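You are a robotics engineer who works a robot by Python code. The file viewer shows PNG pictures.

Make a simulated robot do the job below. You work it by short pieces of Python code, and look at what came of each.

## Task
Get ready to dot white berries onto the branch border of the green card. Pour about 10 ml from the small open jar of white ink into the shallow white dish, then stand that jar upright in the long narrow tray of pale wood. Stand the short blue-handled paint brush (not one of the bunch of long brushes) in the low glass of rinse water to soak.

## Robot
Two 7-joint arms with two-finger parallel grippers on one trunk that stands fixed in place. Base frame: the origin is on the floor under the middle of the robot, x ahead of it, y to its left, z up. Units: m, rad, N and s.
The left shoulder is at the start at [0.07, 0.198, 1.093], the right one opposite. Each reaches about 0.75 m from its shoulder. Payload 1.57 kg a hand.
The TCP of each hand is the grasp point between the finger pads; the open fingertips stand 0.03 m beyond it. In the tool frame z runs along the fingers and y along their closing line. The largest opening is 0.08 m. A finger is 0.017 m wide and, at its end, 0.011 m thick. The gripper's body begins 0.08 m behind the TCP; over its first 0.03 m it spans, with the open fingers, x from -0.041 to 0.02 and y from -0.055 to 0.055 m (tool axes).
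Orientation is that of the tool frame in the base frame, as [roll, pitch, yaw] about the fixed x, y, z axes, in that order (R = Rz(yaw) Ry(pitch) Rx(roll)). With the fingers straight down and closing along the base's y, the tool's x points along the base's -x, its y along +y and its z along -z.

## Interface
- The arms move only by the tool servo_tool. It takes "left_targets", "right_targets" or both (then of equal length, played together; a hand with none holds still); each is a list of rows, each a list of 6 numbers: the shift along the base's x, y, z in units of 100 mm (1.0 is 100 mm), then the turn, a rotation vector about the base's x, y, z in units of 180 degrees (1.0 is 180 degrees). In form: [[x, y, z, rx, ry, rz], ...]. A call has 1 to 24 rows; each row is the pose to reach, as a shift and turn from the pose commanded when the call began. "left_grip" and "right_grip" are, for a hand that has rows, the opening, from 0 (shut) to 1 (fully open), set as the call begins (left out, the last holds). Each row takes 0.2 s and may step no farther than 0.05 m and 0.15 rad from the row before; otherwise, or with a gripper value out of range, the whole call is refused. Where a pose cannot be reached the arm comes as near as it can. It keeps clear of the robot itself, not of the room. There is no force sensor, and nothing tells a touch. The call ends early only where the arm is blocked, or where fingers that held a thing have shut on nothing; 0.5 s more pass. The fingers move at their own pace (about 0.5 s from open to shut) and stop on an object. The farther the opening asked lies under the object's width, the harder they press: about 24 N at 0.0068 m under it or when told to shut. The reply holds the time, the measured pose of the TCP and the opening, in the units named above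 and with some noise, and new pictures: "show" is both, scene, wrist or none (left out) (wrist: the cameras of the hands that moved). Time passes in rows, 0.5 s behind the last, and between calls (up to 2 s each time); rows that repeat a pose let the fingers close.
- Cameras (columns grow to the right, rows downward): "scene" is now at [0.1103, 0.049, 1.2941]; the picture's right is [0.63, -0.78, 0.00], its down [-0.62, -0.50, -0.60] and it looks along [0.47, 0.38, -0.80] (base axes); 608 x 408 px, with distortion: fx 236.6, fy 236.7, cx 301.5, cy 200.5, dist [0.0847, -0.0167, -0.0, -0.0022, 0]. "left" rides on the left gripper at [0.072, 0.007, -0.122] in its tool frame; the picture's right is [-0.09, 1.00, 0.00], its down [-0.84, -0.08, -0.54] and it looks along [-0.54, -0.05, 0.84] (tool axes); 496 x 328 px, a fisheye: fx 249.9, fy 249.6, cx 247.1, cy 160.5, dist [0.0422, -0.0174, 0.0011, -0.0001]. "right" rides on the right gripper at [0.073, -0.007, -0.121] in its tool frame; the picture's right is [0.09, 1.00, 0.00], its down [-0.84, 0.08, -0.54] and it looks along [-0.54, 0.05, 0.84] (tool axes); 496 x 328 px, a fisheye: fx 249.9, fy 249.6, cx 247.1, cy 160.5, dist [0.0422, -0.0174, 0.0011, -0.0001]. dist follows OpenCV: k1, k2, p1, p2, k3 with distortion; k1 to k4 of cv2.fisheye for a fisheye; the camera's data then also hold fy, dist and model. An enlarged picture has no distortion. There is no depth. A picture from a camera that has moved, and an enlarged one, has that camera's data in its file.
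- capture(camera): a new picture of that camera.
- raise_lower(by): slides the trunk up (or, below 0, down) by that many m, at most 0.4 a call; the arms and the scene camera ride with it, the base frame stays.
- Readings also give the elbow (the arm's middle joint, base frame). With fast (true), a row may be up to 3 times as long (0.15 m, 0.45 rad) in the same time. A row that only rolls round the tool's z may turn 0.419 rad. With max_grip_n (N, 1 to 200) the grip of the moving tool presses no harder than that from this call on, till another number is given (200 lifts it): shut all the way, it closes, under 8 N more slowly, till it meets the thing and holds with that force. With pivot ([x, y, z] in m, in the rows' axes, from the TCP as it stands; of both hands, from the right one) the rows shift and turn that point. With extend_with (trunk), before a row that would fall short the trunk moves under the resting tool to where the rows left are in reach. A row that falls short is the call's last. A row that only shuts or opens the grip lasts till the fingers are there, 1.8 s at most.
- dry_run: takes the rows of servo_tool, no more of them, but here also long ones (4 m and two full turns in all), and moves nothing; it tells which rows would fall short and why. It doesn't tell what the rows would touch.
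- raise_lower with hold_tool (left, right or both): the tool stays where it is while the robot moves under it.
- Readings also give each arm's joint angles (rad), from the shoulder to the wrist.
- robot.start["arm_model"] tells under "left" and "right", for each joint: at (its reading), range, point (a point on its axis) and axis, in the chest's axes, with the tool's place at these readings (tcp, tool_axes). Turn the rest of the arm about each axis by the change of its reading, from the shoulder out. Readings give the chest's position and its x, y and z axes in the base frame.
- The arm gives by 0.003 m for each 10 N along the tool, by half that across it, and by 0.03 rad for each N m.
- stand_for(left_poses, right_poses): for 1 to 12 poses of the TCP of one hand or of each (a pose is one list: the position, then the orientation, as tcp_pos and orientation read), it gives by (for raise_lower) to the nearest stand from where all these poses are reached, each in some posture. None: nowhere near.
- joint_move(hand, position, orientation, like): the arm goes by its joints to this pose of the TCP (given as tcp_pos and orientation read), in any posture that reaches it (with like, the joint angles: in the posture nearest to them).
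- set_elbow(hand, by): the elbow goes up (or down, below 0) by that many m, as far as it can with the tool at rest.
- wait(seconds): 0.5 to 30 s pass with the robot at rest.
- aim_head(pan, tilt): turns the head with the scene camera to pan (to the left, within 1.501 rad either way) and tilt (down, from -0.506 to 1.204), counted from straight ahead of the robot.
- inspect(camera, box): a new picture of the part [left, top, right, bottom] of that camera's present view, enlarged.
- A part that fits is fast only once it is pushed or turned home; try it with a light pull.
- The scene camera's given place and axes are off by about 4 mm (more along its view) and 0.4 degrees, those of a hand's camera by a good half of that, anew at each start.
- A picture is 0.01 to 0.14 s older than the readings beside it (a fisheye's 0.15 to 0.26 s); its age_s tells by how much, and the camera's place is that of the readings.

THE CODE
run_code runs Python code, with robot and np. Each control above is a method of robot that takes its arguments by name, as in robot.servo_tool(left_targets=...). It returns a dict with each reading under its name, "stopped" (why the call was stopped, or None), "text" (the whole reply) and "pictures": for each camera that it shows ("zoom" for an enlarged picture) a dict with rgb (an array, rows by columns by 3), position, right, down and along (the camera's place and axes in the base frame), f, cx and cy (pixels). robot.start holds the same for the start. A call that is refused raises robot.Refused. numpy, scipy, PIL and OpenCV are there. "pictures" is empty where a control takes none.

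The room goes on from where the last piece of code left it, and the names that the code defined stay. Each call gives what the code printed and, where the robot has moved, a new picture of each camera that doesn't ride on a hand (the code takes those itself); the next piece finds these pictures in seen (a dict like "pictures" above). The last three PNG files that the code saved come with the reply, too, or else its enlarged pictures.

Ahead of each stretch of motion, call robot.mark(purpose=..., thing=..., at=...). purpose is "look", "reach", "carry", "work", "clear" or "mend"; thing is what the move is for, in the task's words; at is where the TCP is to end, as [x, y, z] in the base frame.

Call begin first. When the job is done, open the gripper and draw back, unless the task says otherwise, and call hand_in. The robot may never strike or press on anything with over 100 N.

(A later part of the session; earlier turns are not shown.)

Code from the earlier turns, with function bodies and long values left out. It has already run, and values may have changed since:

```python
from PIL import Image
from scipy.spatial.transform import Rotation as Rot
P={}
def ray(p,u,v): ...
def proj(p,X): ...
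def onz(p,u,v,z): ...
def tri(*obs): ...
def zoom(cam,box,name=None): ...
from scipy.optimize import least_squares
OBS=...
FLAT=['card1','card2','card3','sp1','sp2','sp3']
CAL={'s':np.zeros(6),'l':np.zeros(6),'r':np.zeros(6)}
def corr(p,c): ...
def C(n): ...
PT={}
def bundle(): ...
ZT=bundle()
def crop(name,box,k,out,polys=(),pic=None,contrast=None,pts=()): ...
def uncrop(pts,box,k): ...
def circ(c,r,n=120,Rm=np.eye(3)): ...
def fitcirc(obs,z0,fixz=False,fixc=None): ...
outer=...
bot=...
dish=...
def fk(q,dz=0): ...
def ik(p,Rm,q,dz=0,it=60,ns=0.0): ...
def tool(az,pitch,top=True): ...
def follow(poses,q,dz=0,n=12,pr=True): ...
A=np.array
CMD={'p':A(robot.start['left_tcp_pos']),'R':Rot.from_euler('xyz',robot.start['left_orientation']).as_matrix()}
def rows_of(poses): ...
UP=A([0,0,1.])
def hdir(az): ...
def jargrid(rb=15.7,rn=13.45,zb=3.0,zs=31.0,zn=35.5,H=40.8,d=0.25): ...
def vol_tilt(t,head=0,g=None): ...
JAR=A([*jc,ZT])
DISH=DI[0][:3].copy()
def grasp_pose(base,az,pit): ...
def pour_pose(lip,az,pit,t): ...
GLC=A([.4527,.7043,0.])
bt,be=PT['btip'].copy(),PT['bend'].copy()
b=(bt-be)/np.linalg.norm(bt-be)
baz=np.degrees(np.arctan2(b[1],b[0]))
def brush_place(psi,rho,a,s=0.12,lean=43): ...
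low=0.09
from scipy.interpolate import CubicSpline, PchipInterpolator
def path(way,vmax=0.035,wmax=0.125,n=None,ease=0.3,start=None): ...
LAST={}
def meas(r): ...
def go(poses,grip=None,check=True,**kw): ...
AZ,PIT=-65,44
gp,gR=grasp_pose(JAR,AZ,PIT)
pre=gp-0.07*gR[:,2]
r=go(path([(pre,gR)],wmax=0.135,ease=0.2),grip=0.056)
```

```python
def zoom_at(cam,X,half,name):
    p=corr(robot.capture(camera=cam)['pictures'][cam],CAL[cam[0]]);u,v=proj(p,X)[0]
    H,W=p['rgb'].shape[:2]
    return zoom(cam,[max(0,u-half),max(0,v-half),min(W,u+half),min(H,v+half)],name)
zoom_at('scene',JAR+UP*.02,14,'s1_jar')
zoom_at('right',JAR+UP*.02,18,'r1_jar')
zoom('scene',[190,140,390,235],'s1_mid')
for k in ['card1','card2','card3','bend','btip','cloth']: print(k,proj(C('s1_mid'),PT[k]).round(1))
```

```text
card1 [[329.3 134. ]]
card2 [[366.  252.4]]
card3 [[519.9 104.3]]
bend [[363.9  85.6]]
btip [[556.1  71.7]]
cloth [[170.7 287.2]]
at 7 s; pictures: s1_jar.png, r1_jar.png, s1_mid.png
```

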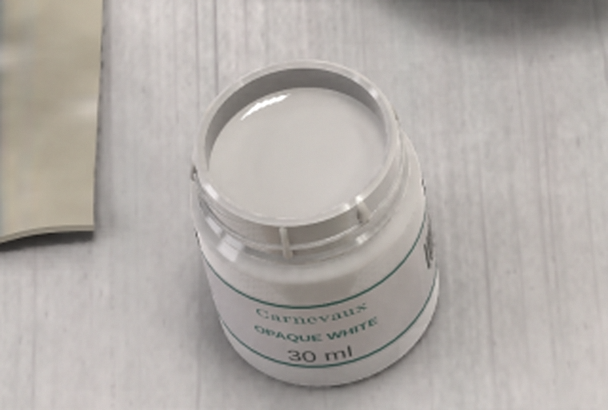

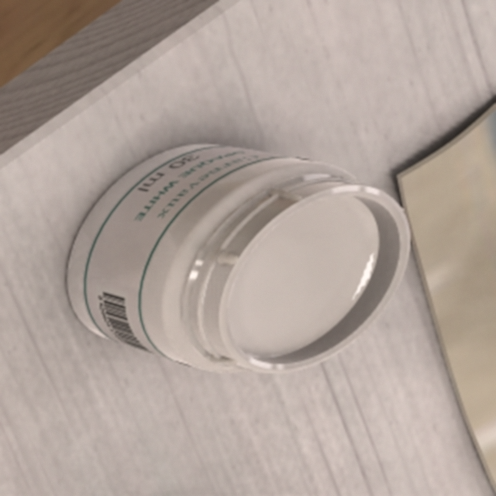

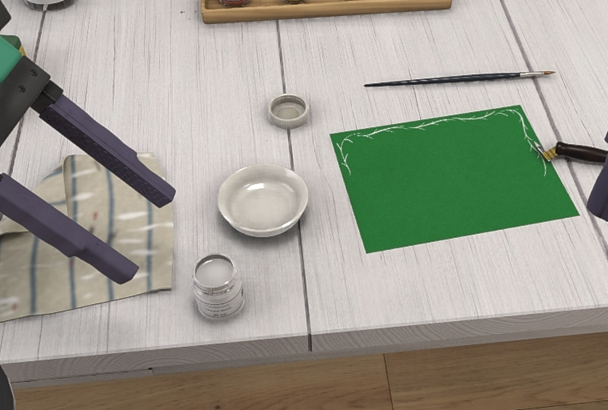

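```python
def add(k,*o): OBS.setdefault(k,[]).extend(o)
add('card1',('l1_card',245,344),('s1_mid',329.5,134))
add('card2',('l1_card',467.5,222.5),('l1_mid',84,65.5),('s1_mid',366.5,253))
add('card3',('l1_card',135.5,103.5),('s1_mid',520,105))
add('card4',('l1_card',335.5,2),('s1_mid',580,215.5));FLAT.append('card4')
add('bend',('l1_card',121.5,329),('s1_mid',364,86))
add('btip',('l1_card',56,67.5),('s1_mid',556,72))
add('bfer',('l1_card',67,111))
add('cloth',('l1_mid',316,437.5),('s1_jar',93.5,228),('r1_jar',398,177))
EP={}
def ep(n): return n.split('_')[0]
def C(n): return corr(P[n],CAL[n[0]]+EP.get(ep(n),0))
def bundle(pr=True):
    names=list(OBS);eps=sorted({ep(n) for k in names for n,_,_ in OBS[k]})
    x0=np.concatenate([CAL['s'],CAL['l'],CAL['r'],[0.753]]+[tri(*[(C(n),u,v) for n,u,v in OBS[k]])[0] for k in names]+[np.zeros(6*len(eps))])
    o=19+3*len(names)
    def res(x):
        cal={'s':x[:6],'l':x[6:12],'r':x[12:18]};E={e:x[o+6*i:o+6*i+6] for i,e in enumerate(eps)}
        r=[x[:3]/[.003,.003,.005],x[3:6]/.005,x[6:9]/[.0017,.0017,.003],x[9:12]/.003,x[12:15]/[.0017,.0017,.003],x[15:18]/.003]
        r+= [v/[.0006,.0006,.0006,.0012,.0012,.0012] for v in E.values()]
        cs={}
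        for i,k in enumerate(names):
            X=x[19+3*i:22+3*i]
            for n,u,v in OBS[k]:
                if n not in cs: cs[n]=corr(P[n],cal[n[0]]+E[ep(n)])
                s=np.hypot(0.8,P[n]['f']*0.0005)
                r.append((proj(cs[n],X)[0]-[u,v])/s)
            if k in FLAT: r.append([(X[2]-x[18])/.0003])
        return np.concatenate(r)
    s=least_squares(res,x0,x_scale=0.001);x=s.x
    CAL.update({'s':x[:6],'l':x[6:12],'r':x[12:18]});EP.update({e:x[o+6*i:o+6*i+6] for i,e in enumerate(eps)})
    sd=np.sqrt(np.diag(np.linalg.inv(s.jac.T@s.jac)))
    print('cost',s.cost,len(s.fun),'table',x[18],sd[18])
    for i,k in enumerate(names):
        PT[k]=x[19+3*i:22+3*i]
        if pr: print(k,PT[k].round(4),sd[19+3*i:22+3*i].round(4))
    print({k:v.round(4) for k,v in CAL.items()})
    return x[18]
ZT=bundle()
crop('l1_jar',(80,40,410,460),3,'a',contrast=(110,220))
crop('r1_jar',(55,130,420,385),4,'b',contrast=(100,220))
```

```text
cost 21.62172978868825 175 table 0.7536486501246698 0.002143039338267687
card1 [0.4744 0.3453 0.7537] [0.0014 0.0008 0.0021]
card2 [0.3907 0.2409 0.7535] [0.0012 0.0009 0.0021]
card3 [0.6153 0.2328 0.7538] [0.0018 0.0011 0.0022]
cloth [0.2717 0.3334 0.7567] [0.0009 0.0008 0.0021]
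bend [0.5455 0.3608 0.7532] [0.0016 0.0009 0.0022]
btip [0.6729 0.2279 0.7576] [0.0022 0.0011 0.0023]
bfer [0.6477 0.2527 0.7578] [0.0021 0.0011 0.0023]
rod [0.511  0.694  0.7556] [0.0021 0.002  0.0028]
sp1 [0.5267 0.676  0.7536] [0.0019 0.0016 0.0022]
sp2 [0.4028 0.779  0.7537] [0.0017 0.002  0.0022]
sp3 [0.5178 0.5763 0.7536] [0.0017 0.0014 0.0022]
cap1 [0.5667 0.5468 0.8018] [0.0019 0.0013 0.0023]
cap2 [0.6104 0.5034 0.8014] [0.002  0.0013 0.0023]
cap3 [0.6533 0.4593 0.8018] [0.0021 0.0012 0.0023]
trayA [0.6988 0.3653 0.7677] [0.0025 0.0012 0.0026]
trayB [0.7512 0.415  0.7652] [0.0029 0.0013 0.0027]
card4 [0.5309 0.1286 0.7536] [0.0017 0.0013 0.0022]
{'s': array([-0.0007, -0.0053, -0.0057, -0.0012,  0.0093,  0.0009]), 'l': array([-0.002 , -0.0026,  0.0005, -0.0002,  0.0042,  0.0007]), 'r': array([-0.0004,  0.0011,  0.0016, -0.0038,  0.002 , -0.0006])}
at 7 s; pictures: a.png, b.png
```

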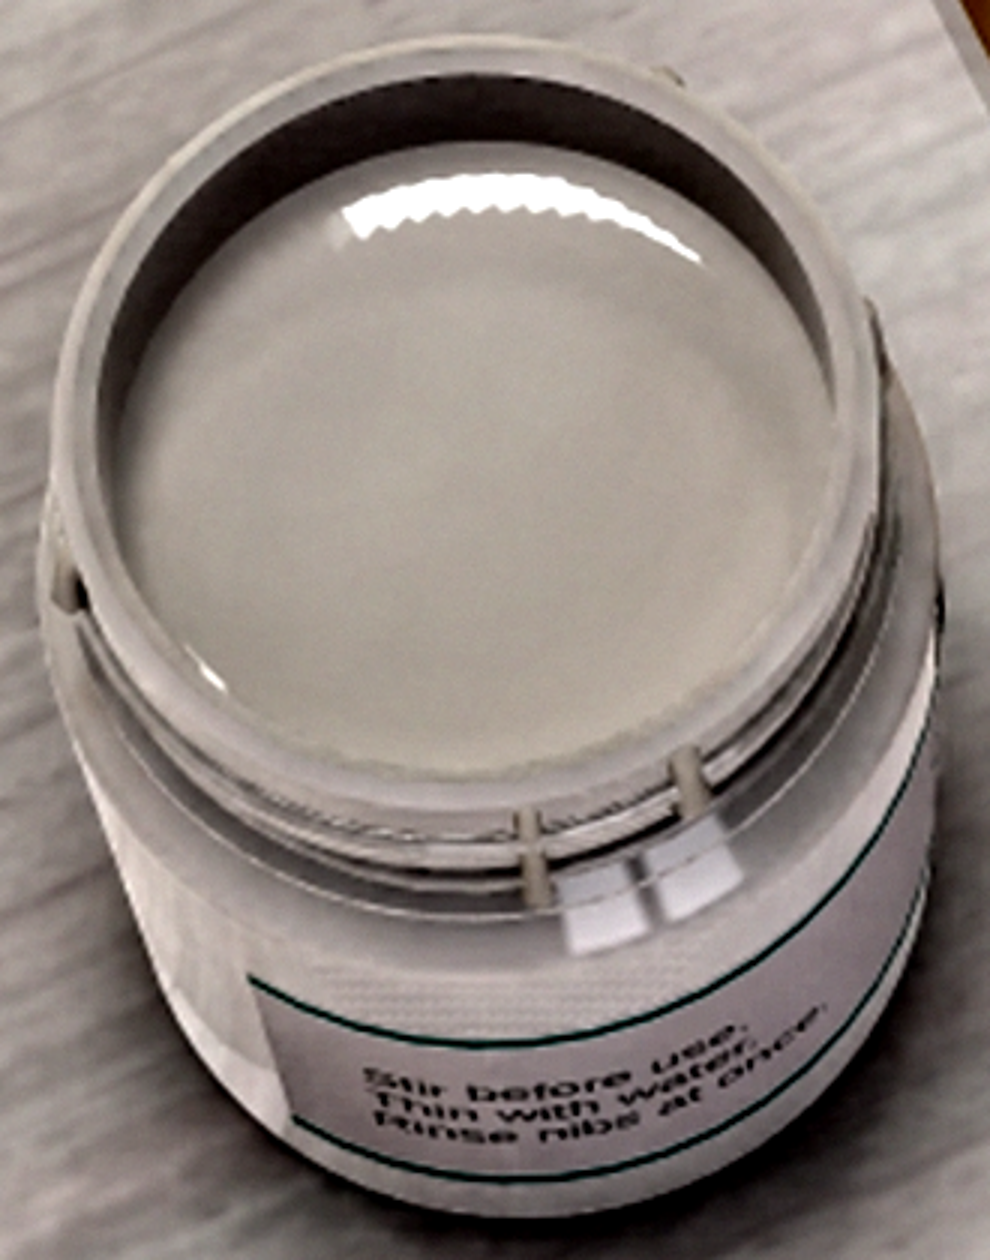

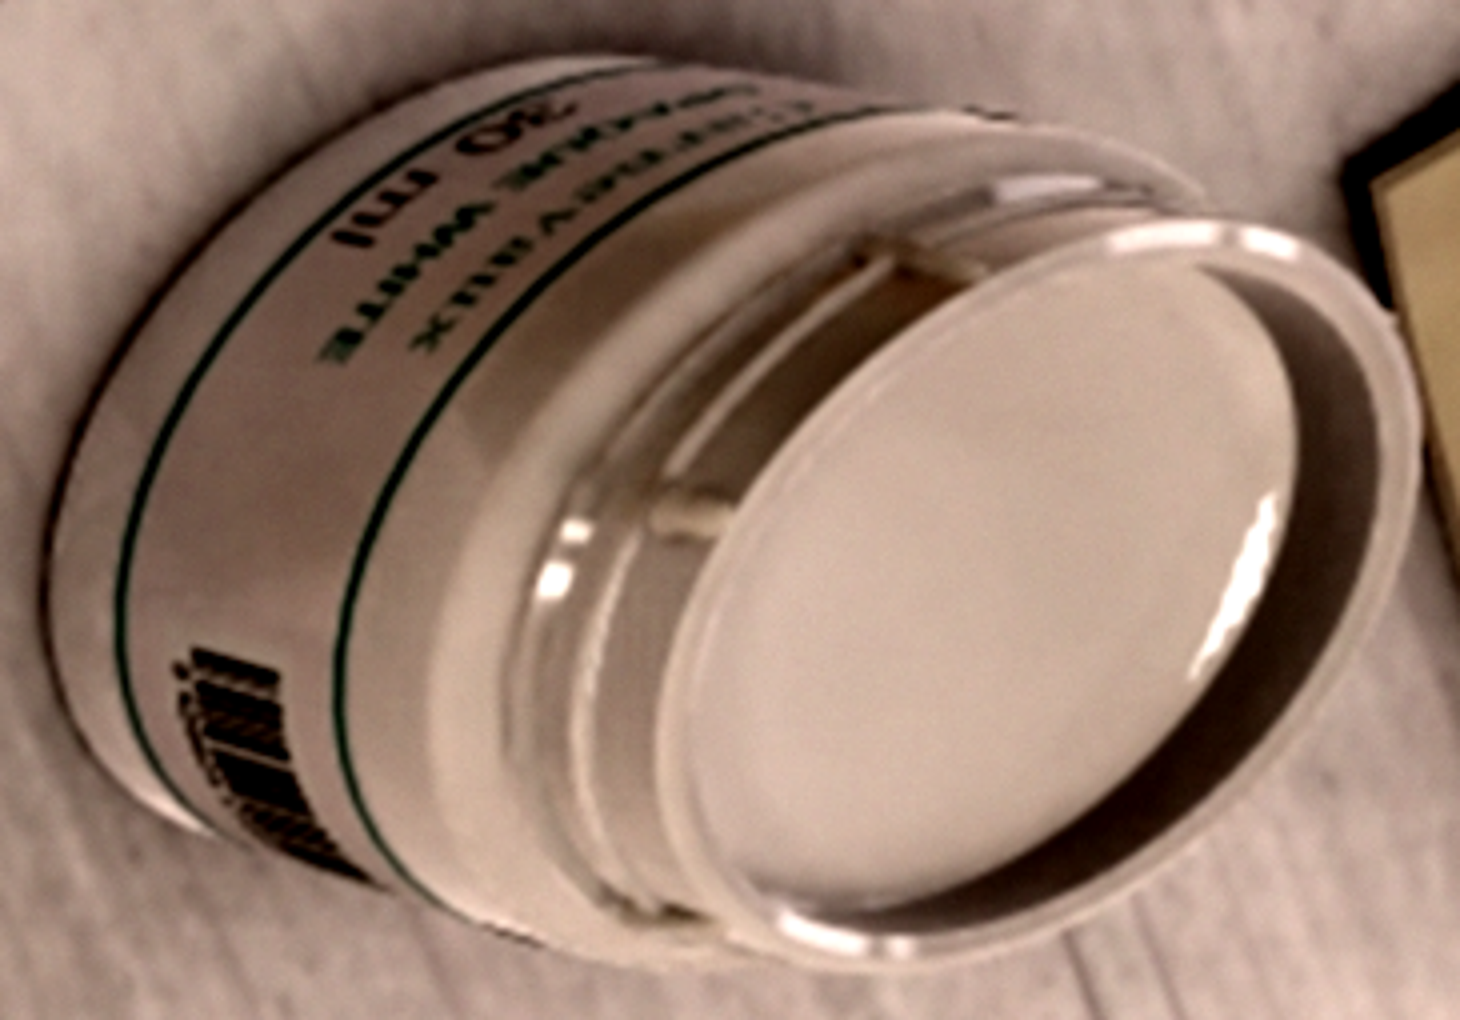

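```python
b1=(80,40);b2=(55,130)
def re(obs,names): return [(C(n),o[1]) for n,o in zip(names,obs)]
N0=['s_jar2','r_jar2','l_jar2']
o1=[(C('l1_jar'),uncrop([(470,33),(660,78),(810,205),(878,400),(850,570),(730,730),(480,815),(270,770),(110,620),(54,430),(110,235),(270,82)],b1,3)),
(C('r1_jar'),uncrop([(1200,220),(1350,275),(1422,440),(1370,650),(1180,865),(900,972),(720,915),(655,740),(735,510),(960,300)],b2,4))]
i1=[(C('l1_jar'),uncrop([(470,73),(650,117),(780,235),(835,410),(805,560),(700,700),(470,778),(280,730),(145,595),(96,420),(150,245),(290,117)],b1,3))]
jo=fitcirc(re(outer,N0)+o1,0.79);print('outer',jo)
zr=jo[0][2]
a=fitcirc(o1[:1],zr,fixz=True);print('l1 outer',a);ii=fitcirc(i1,zr,fixz=True);print('l1 inner',ii)
c1=(a[0][:2]+ii[0][:2])/2
print('level',fitcirc([(C('l1_jar'),uncrop([(118,450),(170,300),(300,185),(490,141),(660,180),(790,310)],b1,3))],0.79,fixc=c1))
print('g1',fitcirc([(C('l1_jar'),uncrop([(250,977),(360,1027),(490,1045),(660,1010),(800,905),(890,790),(930,660)],b1,3))],0.777,fixc=c1))
print('g2',fitcirc([(C('l1_jar'),uncrop([(297,1122),(400,1165),(520,1180),(680,1145),(820,1045),(915,890)],b1,3))],0.76,fixc=c1))
print('bot',fitcirc([(C('l1_jar'),uncrop([(165,1010),(260,1135),(390,1200),(520,1218),(690,1180),(830,1075),(910,940)],b1,3))],0.755,fixc=c1))
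print('bottom all',fitcirc(re(bot,N0),0.755))
DI=fitcirc(re(dish,['s_dish','l_dish','r_dish'])+[(C('l1_card'),[(338,372),(358,322),(423,293),(470,313),(489,360),(470,410),(408,439),(357,418)])],0.77);print(DI)
p,Rm=meas(LAST['r'])
for uv in [(169,359),(447,334),(184,425),(448,402)]:
    o,d=ray(C('l1_mid'),*uv);o=Rm.T@(o-p);d=Rm.T@d
    print(uv,(o+d*(0.03-o[2])/d[2]).round(4))
```

```text
outer (array([0.28715565, 0.29769349, 0.79475657, 0.01498994]), np.float64(0.0002555151426132882))
l1 outer (array([0.28716773, 0.29764141, 0.79475658, 0.01497397]), np.float64(0.00016253988085054673))
l1 inner (array([0.28718109, 0.29767525, 0.79475658, 0.01344382]), np.float64(0.0001568428233141406))
level (array([0.28717442, 0.29765834, 0.79064449, 0.01318027]), np.float64(6.800427398859769e-05))
g1 (array([0.28717445, 0.29765835, 0.77603565, 0.01684223]), np.float64(0.00017160561962094366))
g2 (array([0.28717443, 0.29765835, 0.75985356, 0.01708916]), np.float64(9.699226902328596e-05))
bot (array([0.28717449, 0.29765838, 0.75557118, 0.01736314]), np.float64(0.00019649241970141838))
bottom all (array([0.28727158, 0.29757042, 0.75438388, 0.01704689]), np.float64(0.00014807413659699103))
(array([0.37102644, 0.32913887, 0.77425083, 0.03590223]), np.float64(0.0004281315760930961))
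(169, 359) [ 0.0078 -0.0295  0.03  ]
(447, 334) [0.0081 0.0285 0.03  ]
(184, 425) [-0.0082 -0.0292  0.03  ]
(448, 402) [-0.0078  0.0288  0.03  ]
at 7 s; pictures: none, as the robot has not moved
```

```python
JAR=A([.2872,.2977,ZT]);DISH=DI[0][:3].copy();GH=0.025
CMD['p']=CMD['p']+A([-.0007,-.0004,.0005])
gp,gR=grasp_pose(JAR,AZ,PIT)
robot.mark(purpose='reach',thing='small open jar of white ink',at=gp.tolist())
r=go(path([(gp,gR)],vmax=0.018))
P['l2']=robot.capture(camera='left')['pictures']['left']
zoom_at('left',JAR+UP*.025,55,'l2_jar')
crop('l2_jar',(0,0,496,496),2,'a',polys=[(circ(JAR+UP*.041,.015),'red'),(circ(JAR+UP*.001,.017),'blue')])
zoom_at('scene',JAR+UP*.025,28,'s2_jar')
```

```text
6 rows stopped None t 8.2 tcp [0.2826 0.3062 0.7907] err mm [ 0.7 -2.8 -0.9] rot [ 0.0037  0.0038 -0.0003] grip 0.0559 q [1.049, 2.241, -1.319, 2.374, 2.478, -0.92, 1.759] chest [0.001, 0.002, 1.0031]
at 8 s; pictures: scene, l2_jar.png, a.png, s2_jar.png
```

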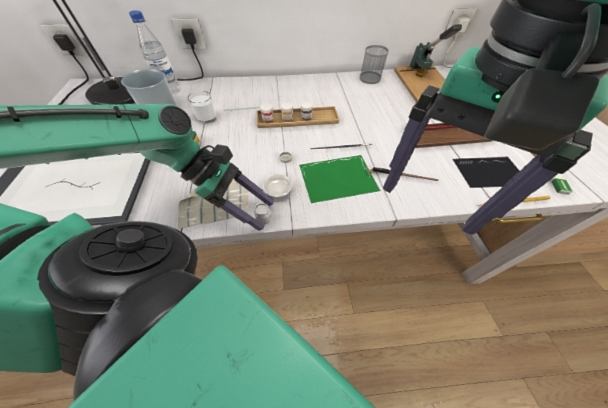

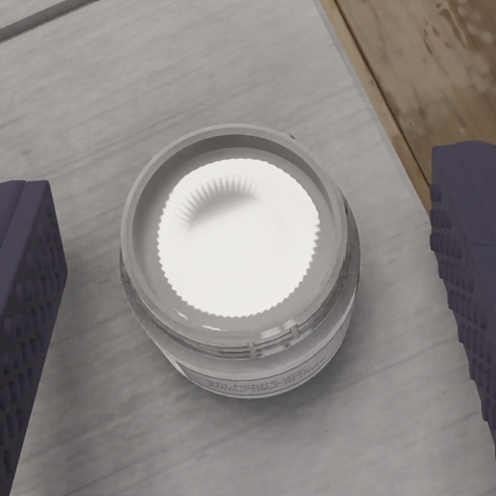

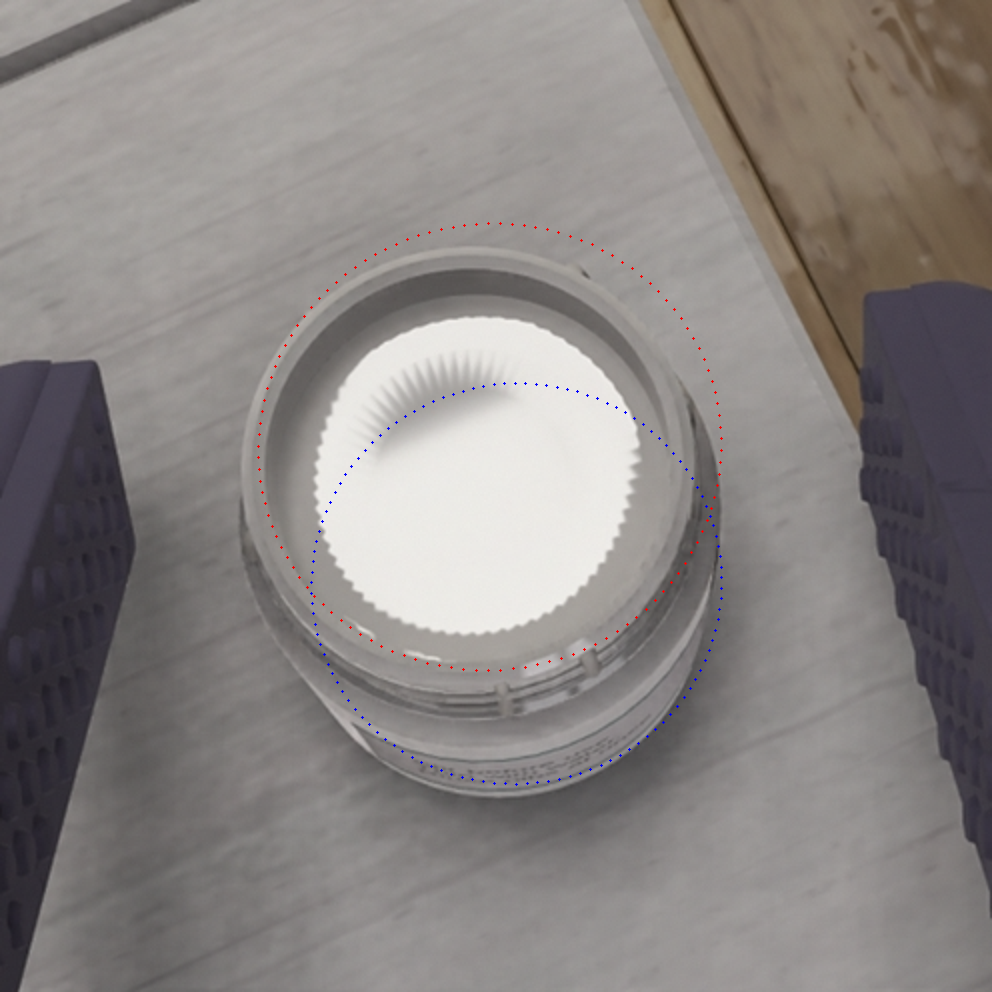

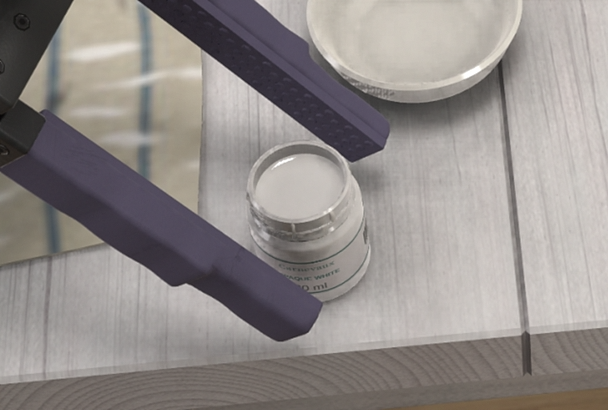

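```python
def totool(pic,r=None):
    # camera picture expressed in the tool frame
    q=dict(pic)
    for k in ['position','right','down','along']: q[k]=CAMT[k]
    return corr(q,CAL['l'])
p,Rm=meas(LAST['r']);pc=P['l2']
CAMT={'position':Rm.T@(pc['position']-p),**{k:Rm.T@pc[k] for k in ['right','down','along']}}
print(CAMT)
f=fitcirc([(C('l2_jar'),uncrop([(470,247),(600,288),(680,390),(693,480),(640,620),(470,694),(310,625),(242,470),(300,320)],(0,0),2))],JAR[2]+.041,fixz=True);print(f)
print('grasp pt in tool',Rm.T@(A([*f[0][:2],JAR[2]+GH])-p))
r=go([(CMD['p'],CMD['R'])],grip=0.0,max_grip_n=12)
zoom_at('left',JAR+UP*.025,45,'l3_jar')
crop('l3_jar',(0,0,496,496),2,'a')
zoom_at('scene',JAR+UP*.025,20,'s3_jar')
```

```text
{'position': array([ 0.071624  ,  0.00633431, -0.12353873]), 'right': array([-0.0918138 ,  0.9957921 , -0.00150238]), 'down': array([-0.83748457, -0.07801264, -0.54087644]), 'along': array([-0.53869276, -0.04843755,  0.84110843])}
(array([0.28793485, 0.29961351, 0.79464865, 0.01477923]), np.float64(0.000193701777713985))
grasp pt in tool [-0.00238241 -0.00207672  0.01439058]
1 rows stopped None t 9.5 tcp [0.2819 0.3073 0.7908] err mm [-0.  -1.7 -0.8] rot [ 0.0037  0.0038 -0.0013] grip 0.0319 q [1.051, 2.243, -1.319, 2.375, 2.48, -0.922, 1.758] chest [0.0011, 0.002, 1.0031]
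at 10 s; pictures: scene, l3_jar.png, a.png, s3_jar.png
```

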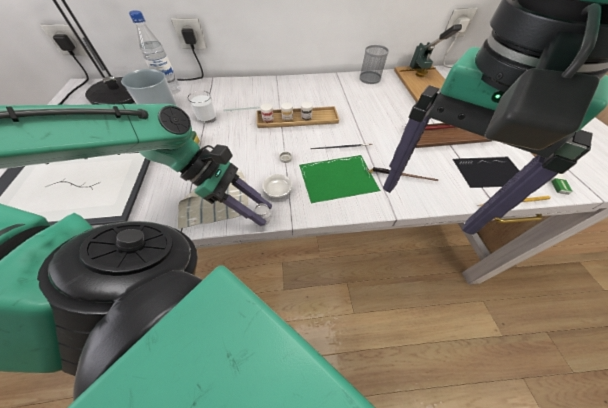

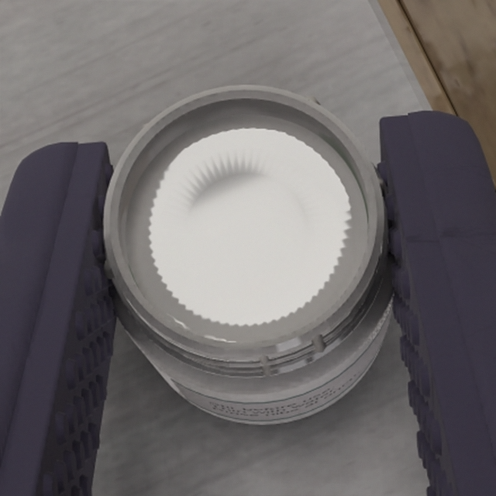

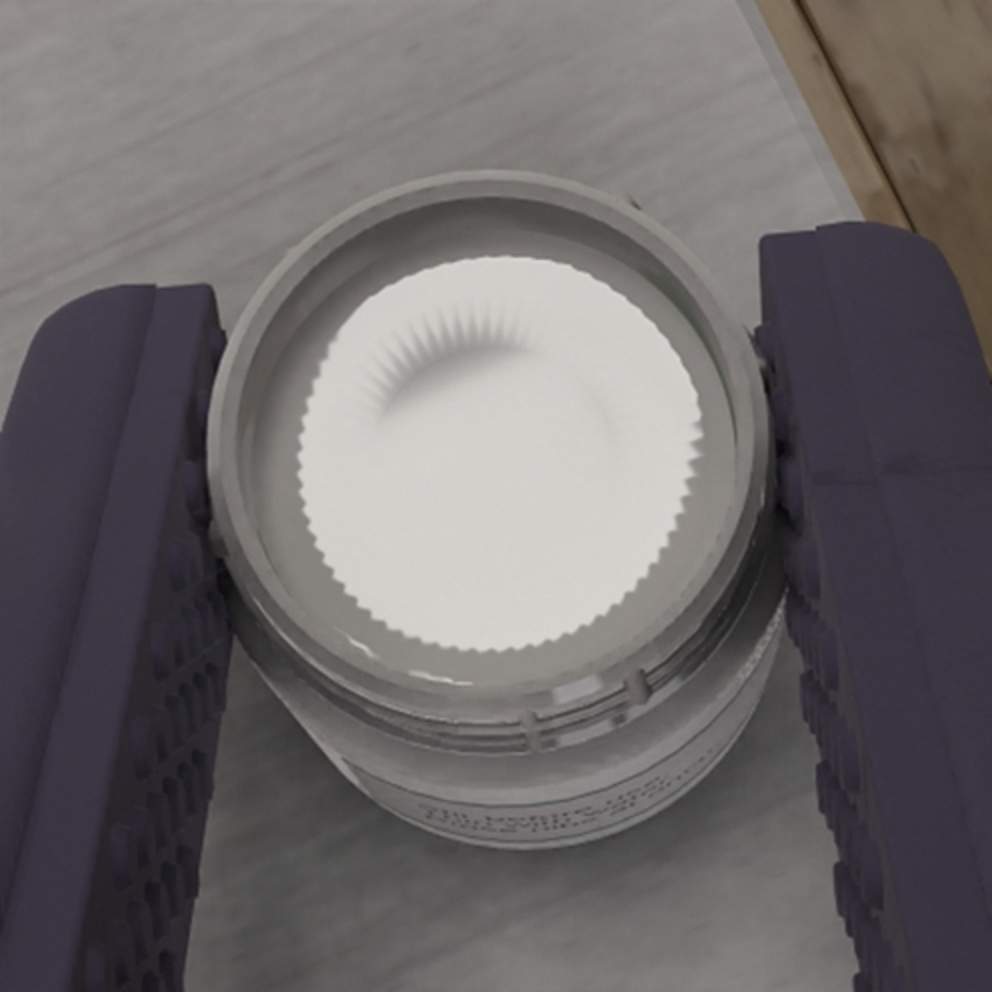

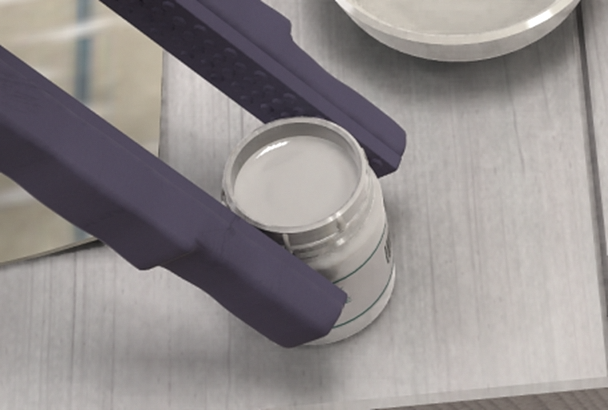

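```python
CAMT['position']=A([0.072,0.007,-0.122])
def withpose(pic,p,Rm):
    q=totool(pic);q['position']=p+Rm@q['position']
    for k in ['right','down','along']: q[k]=Rm@q[k]
    return q
p,Rm=meas(LAST['r']);p=A([.2821,.3070,.7908])
cam=withpose(P['l3_jar'],p,Rm)
rimpts=uncrop([(490,169),(640,212),(745,330),(770,440),(725,590),(620,680),(490,712),(340,670),(235,560),(207,450),(250,300),(360,200)],(0,0),2)
for z in (.040,.041,.042): print(fitcirc([(cam,rimpts)],ZT+z,fixz=True))
f=fitcirc([(cam,rimpts)],ZT+.041,fixz=True)[0]
JB_T=Rm.T@(A([f[0],f[1],ZT])-p);print('base in tool',JB_T,'grasp',Rm.T@(A([f[0],f[1],ZT+GH])-p))
JB_T[1]=0
def zon(cam,pts,c,r):
    out=[]
    for u,v in pts:
        o,d=ray(cam,u,v);a=d[:2]@d[:2];bb=(o[:2]-c)@d[:2];cc=(o[:2]-c)@(o[:2]-c)-r*r
        D=bb*bb-a*cc
        out.append(np.nan if D<0 else (o+d*(-bb-np.sqrt(D))/a)[2])
    return A(out)
rc=fitcirc(o1[1:],zr,fixz=True)[0][:2]
print('shoulder',(zon(C('r1_jar'),uncrop([(430,700),(470,500),(600,330),(760,215)],b2,4),rc,.0171)-ZT).round(4))
print('neckbase',(zon(C('r1_jar'),uncrop([(510,700),(560,480),(700,330),(850,240)],b2,4),rc,.015)-ZT).round(4))
h=hdir(AZ)
def jar_pose(base,az,t=0):
    Rm=tool(az,PIT-t);return A(base)-Rm@JB_T,Rm
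def lip_pose(lip,az,t):
    h=hdir(az);tr=np.radians(t);ax=np.cos(tr)*UP+np.sin(tr)*h;rad=np.cos(tr)*h-np.sin(tr)*UP
    return jar_pose(lip-0.015*rad-0.041*ax,az,t)
CMD['p']=CMD['p']+A([0,-.0012,-.0005])
end=jar_pose(DISH+UP*.008-0.019*h,AZ);p0=CMD['p'];d=end[0]-p0;dh=d*[1,1,0]
robot.mark(purpose='carry',thing='small open jar of white ink',at=end[0].tolist())
r=go(path([(p0+UP*.016+0.02*dh,gR),(p0+UP*.031+0.25*dh,gR),end],vmax=0.014,ease=0.35))
P['l4']=robot.capture(camera='left')['pictures']['left']
crop('l4',(120,30,380,260),4,'a',polys=[(circ(DISH,.0359),'red')])
zoom_at('scene',DISH+UP*.02,30,'s4_jar')
```

```text
(array([0.28659906, 0.29878966, 0.79364865, 0.01471893]), np.float64(8.606508914039176e-05))
(array([0.28644086, 0.29903296, 0.79464865, 0.01461005]), np.float64(8.542845987100028e-05))
(array([0.28628266, 0.29927627, 0.79564865, 0.01450117]), np.float64(8.479183060160785e-05))
base in tool [-0.01913012 -0.00064878  0.03310827] grasp [-0.00185279 -0.00060193  0.01503918]
shoulder [0.029  0.0279 0.0283 0.0291]
neckbase [0.0311 0.0297 0.0305 0.0312]
13 rows stopped None t 12.7 tcp [0.357  0.3559 0.8198] err mm [-2.1  1.2  0.4] rot [-0.0011 -0.0026  0.0013] grip 0.0318 q [1.037, 1.965, -1.148, 2.012, 2.461, -1.107, 1.845] chest [0.0014, 0.0023, 1.0031]
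at 13 s; pictures: scene, a.png, s4_jar.png
```

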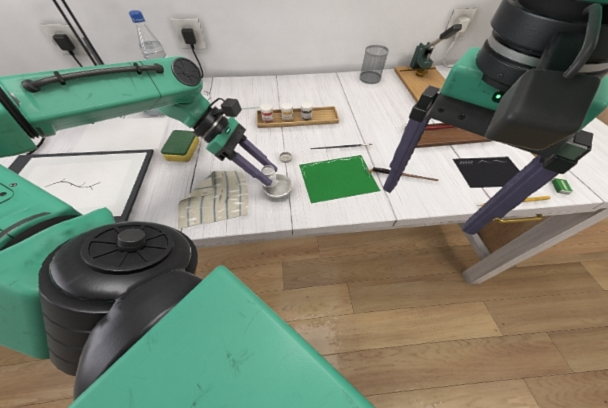

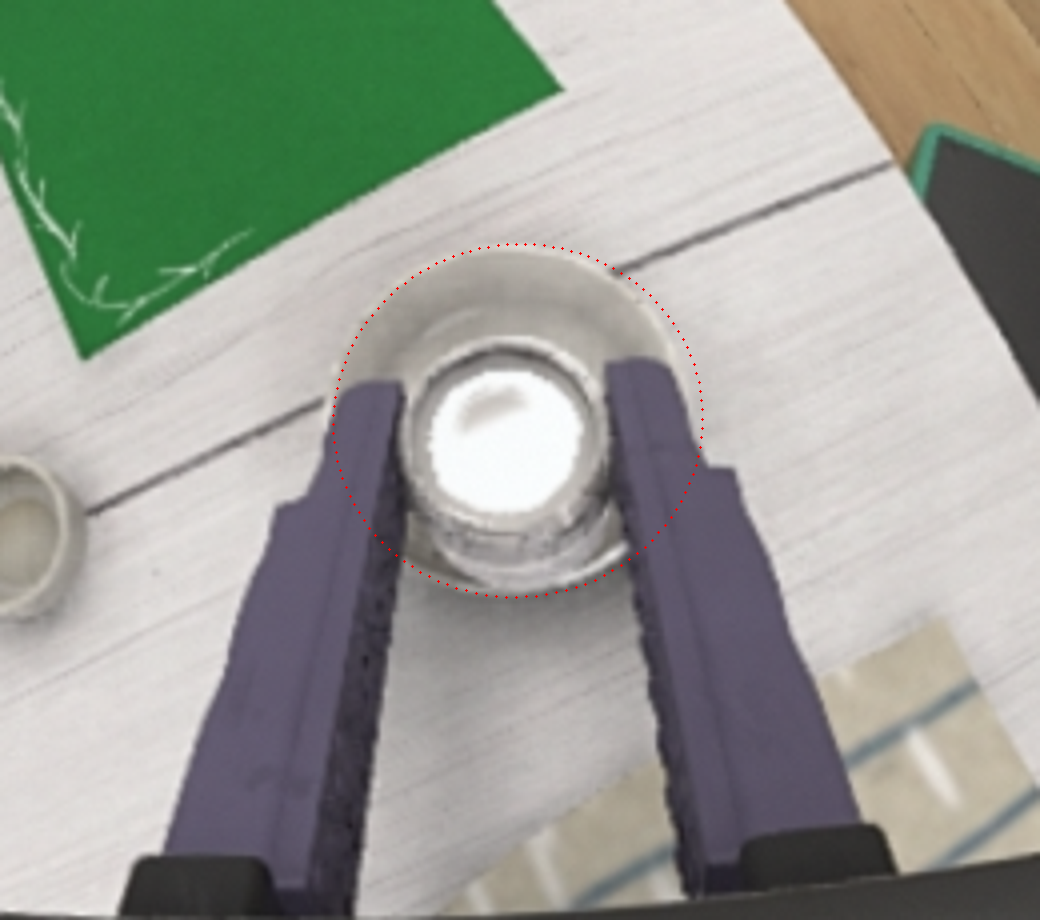

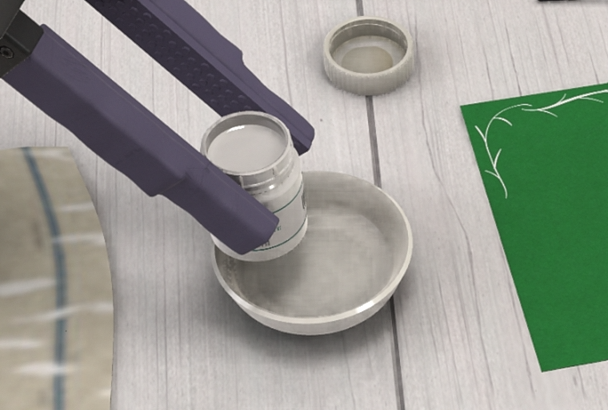

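```python
for kw in [dict(rb=15.6,rn=13.3,zs=28,zn=31.5,H=41),dict(rb=15.2,rn=13.2,zs=27,zn=31,H=41),dict(rb=15.8,rn=13.45,zs=28.5,zn=32.5,H=41)]:
    g=jargrid(d=0.1,**kw)
    for lev in (35.7,36.7):
        V0=g[2][g[1]<lev].sum()
        print(kw['rb'],lev,round(V0,1),{t:[round(float(V0-vol_tilt(t,hd,g)),1) for hd in (0,1,2)] for t in (52,55,58,61)})
zoom('left',[125,40,290,205],'l4_mid')
for k in ['card1','card2']: print(k,proj(C('l4_mid'),PT[k]).round(1))
zoom('left',[0,0,140,140],'l4_br')
for k in ['card3','bend','btip','bfer']: print(k,proj(C('l4_br'),PT[k]).round(1))
```

```text
15.6 35.7 23.7 {52: [8.4, 7.3, 6.3], 55: [9.9, 8.7, 7.6], 58: [11.3, 10.2, 9.0], 61: [12.8, 11.7, 10.5]}
15.6 36.7 24.3 {52: [9.0, 7.9, 6.8], 55: [10.4, 9.3, 8.1], 58: [11.9, 10.7, 9.6], 61: [13.3, 12.2, 11.0]}
15.2 35.7 22.5 {52: [7.9, 6.8, 5.8], 55: [9.2, 8.1, 7.0], 58: [10.7, 9.5, 8.4], 61: [12.1, 11.0, 9.8]}
15.2 36.7 23.1 {52: [8.4, 7.4, 6.3], 55: [9.8, 8.7, 7.6], 58: [11.2, 10.1, 8.9], 61: [12.6, 11.5, 10.4]}
15.8 35.7 24.5 {52: [8.9, 7.7, 6.6], 55: [10.4, 9.2, 8.0], 58: [11.9, 10.7, 9.5], 61: [13.4, 12.2, 11.0]}
15.8 36.7 25.1 {52: [9.4, 8.3, 7.2], 55: [10.9, 9.7, 8.6], 58: [12.4, 11.3, 10.1], 61: [13.9, 12.8, 11.6]}
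card1 [[ 80.4 256.3]]
card2 [[419.4  66.6]]
card3 [[338.6 338.8]]
bend [[336.6 466.1]]
btip [[293.4 318.7]]
bfer [[300.9 342.8]]
at 13 s; pictures: l4_mid.png, l4_br.png
```

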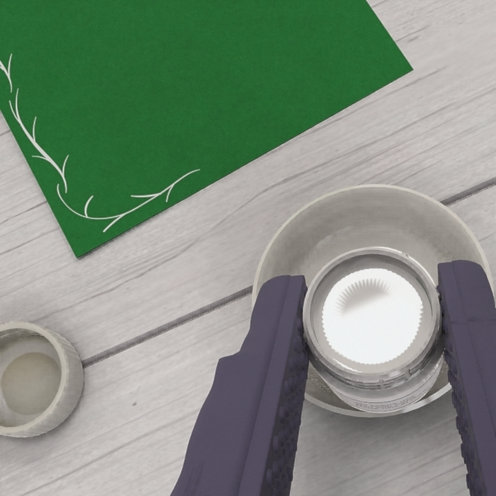

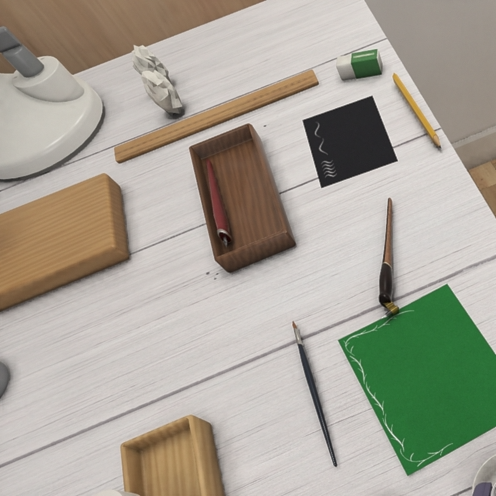

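```python
add('card1',('l4_mid',77,259),('l4_br',409,475));add('card2',('l4_mid',413.5,69.5));add('card3',('l4_br',338,340.5));add('card4',('l4_br',447,284.5))
add('bend',('l4_br',336.5,467));add('btip',('l4_br',293,320.5));add('bfer',('l4_br',300.5,344.5))
def pour_at(t):
    dx=np.interp(t,[0,20,57,70],[-.004,-.003,.003,.004])
    tr=np.radians(t);low=.041*np.cos(tr)+.0022*np.sin(tr)
    dz=low+np.interp(t,[0,20,57],[.008,.003,.004])
    return lip_pose(DISH+dx*h+dz*UP,AZ,t)
ts=[2,6,11,16,20,23.5,27,30,33,36,39,42,44.5,47,49.5,52,54,55.5,56.5,57]
poses=[pour_at(t) for t in ts]
robot.mark(purpose='work',thing='pour white ink into the shallow white dish',at=poses[-1][0].tolist())
r=go(poses,show='wrist')
Image.fromarray(r['pictures']['left']['rgb']).resize((1488,984),Image.LANCZOS).save('left.png')
zoom('left',[185,30,315,190],'l5_jar')
zoom_at('scene',DISH+UP*.02,27,'s5_jar')
```

```text
20 rows stopped None t 17.2 tcp [0.364  0.3409 0.8212] err mm [-1.3 -0.4  0.6] rot [-0.0005  0.0036 -0.0007] grip 0.0313 q [0.812, 1.405, -0.707, 2.267, 1.477, -1.944, 2.796] chest [0.0026, 0.0016, 1.0021]
at 18 s; pictures: scene, left.png, l5_jar.png, s5_jar.png
```

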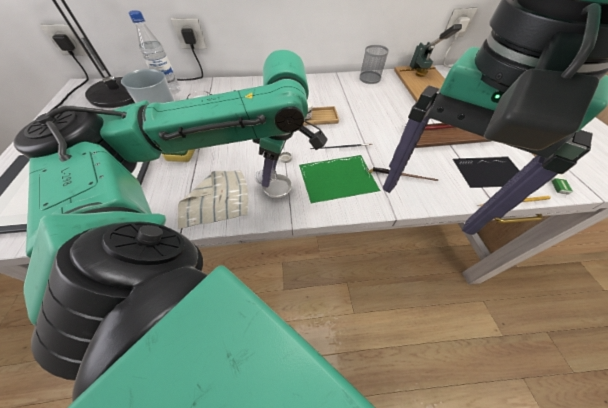

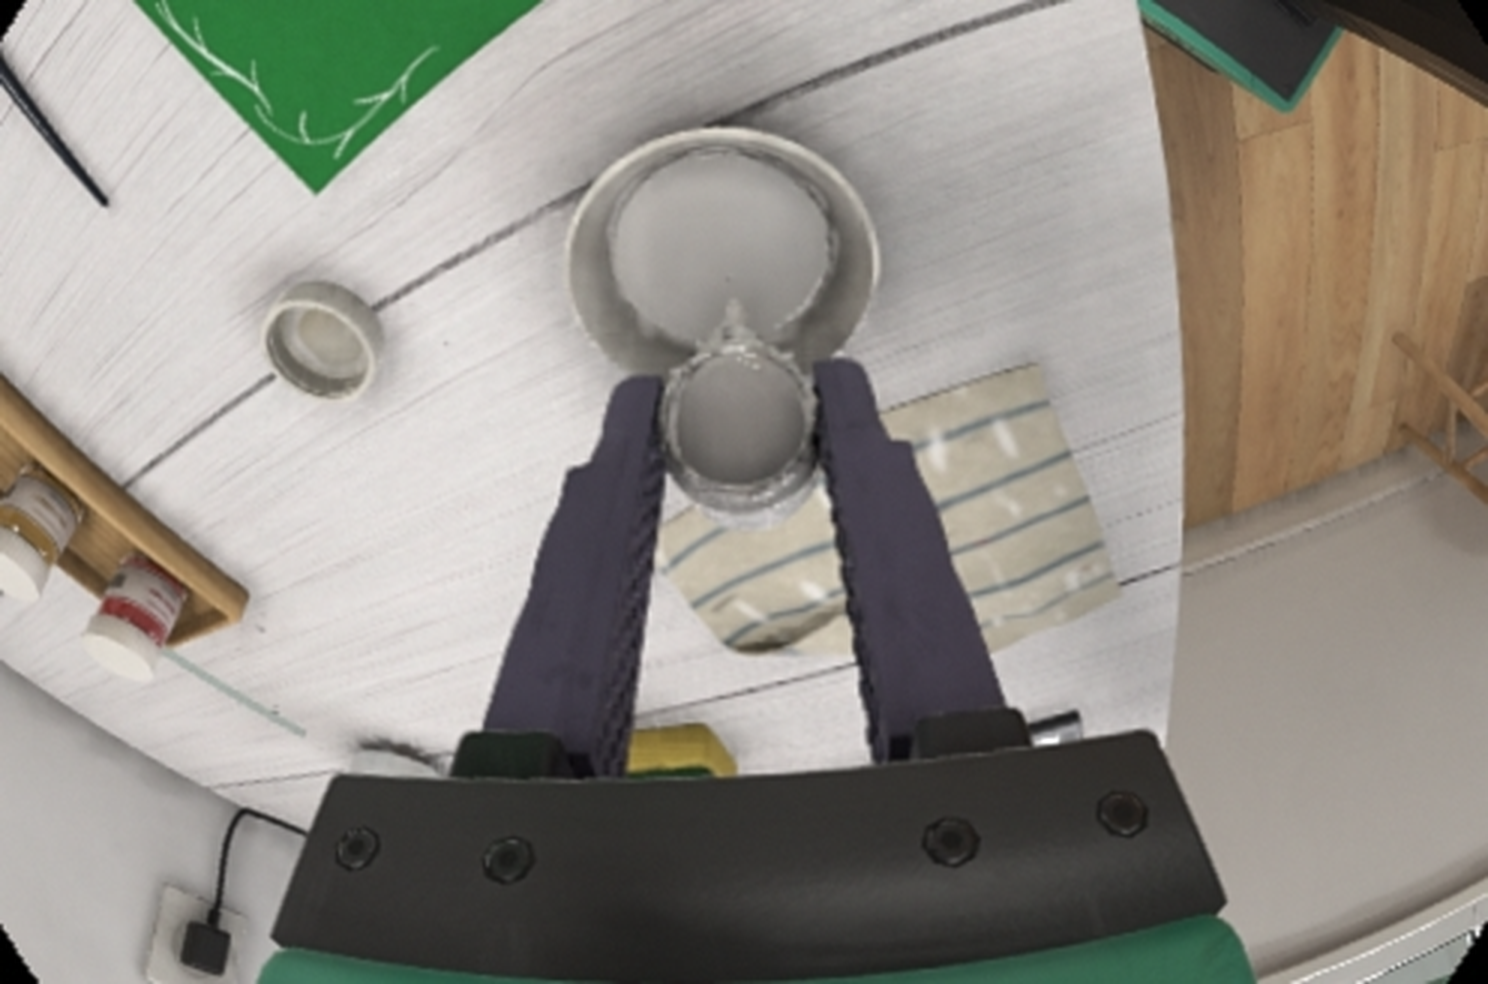

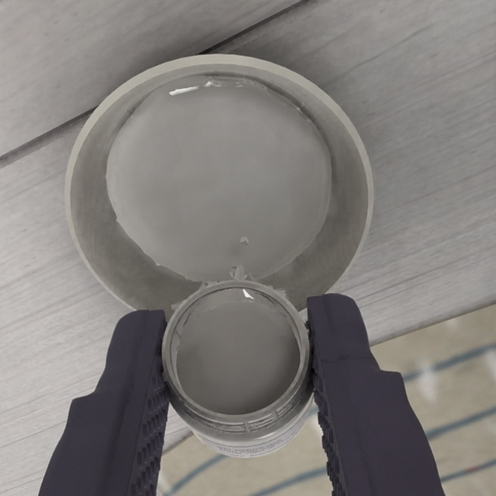

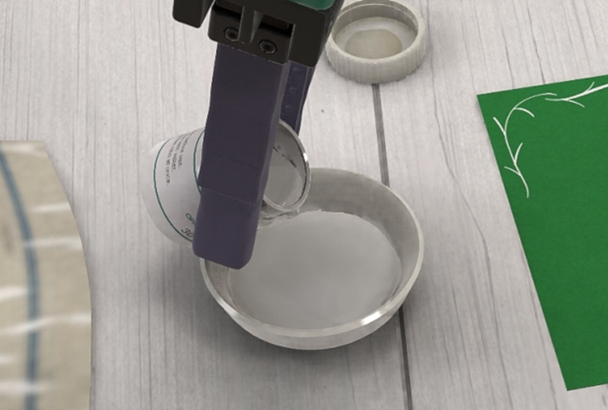

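```python
zoom('left',[183,30,298,135],'l6_dish')
zoom_at('scene',DISH+UP*.0,19,'s6_dish')
zoom_at('right',DISH+UP*.015,34,'r6_dish')
crop('l6_dish',(0,0,496,496),2,'a',contrast=(70,200))
crop('s6_dish',(80,0,528,410),3,'b',contrast=(90,220))
crop('r6_dish',(0,0,496,496),2,'c',contrast=(70,220))
```

```text
at 18 s; pictures: a.png, b.png, c.png
```

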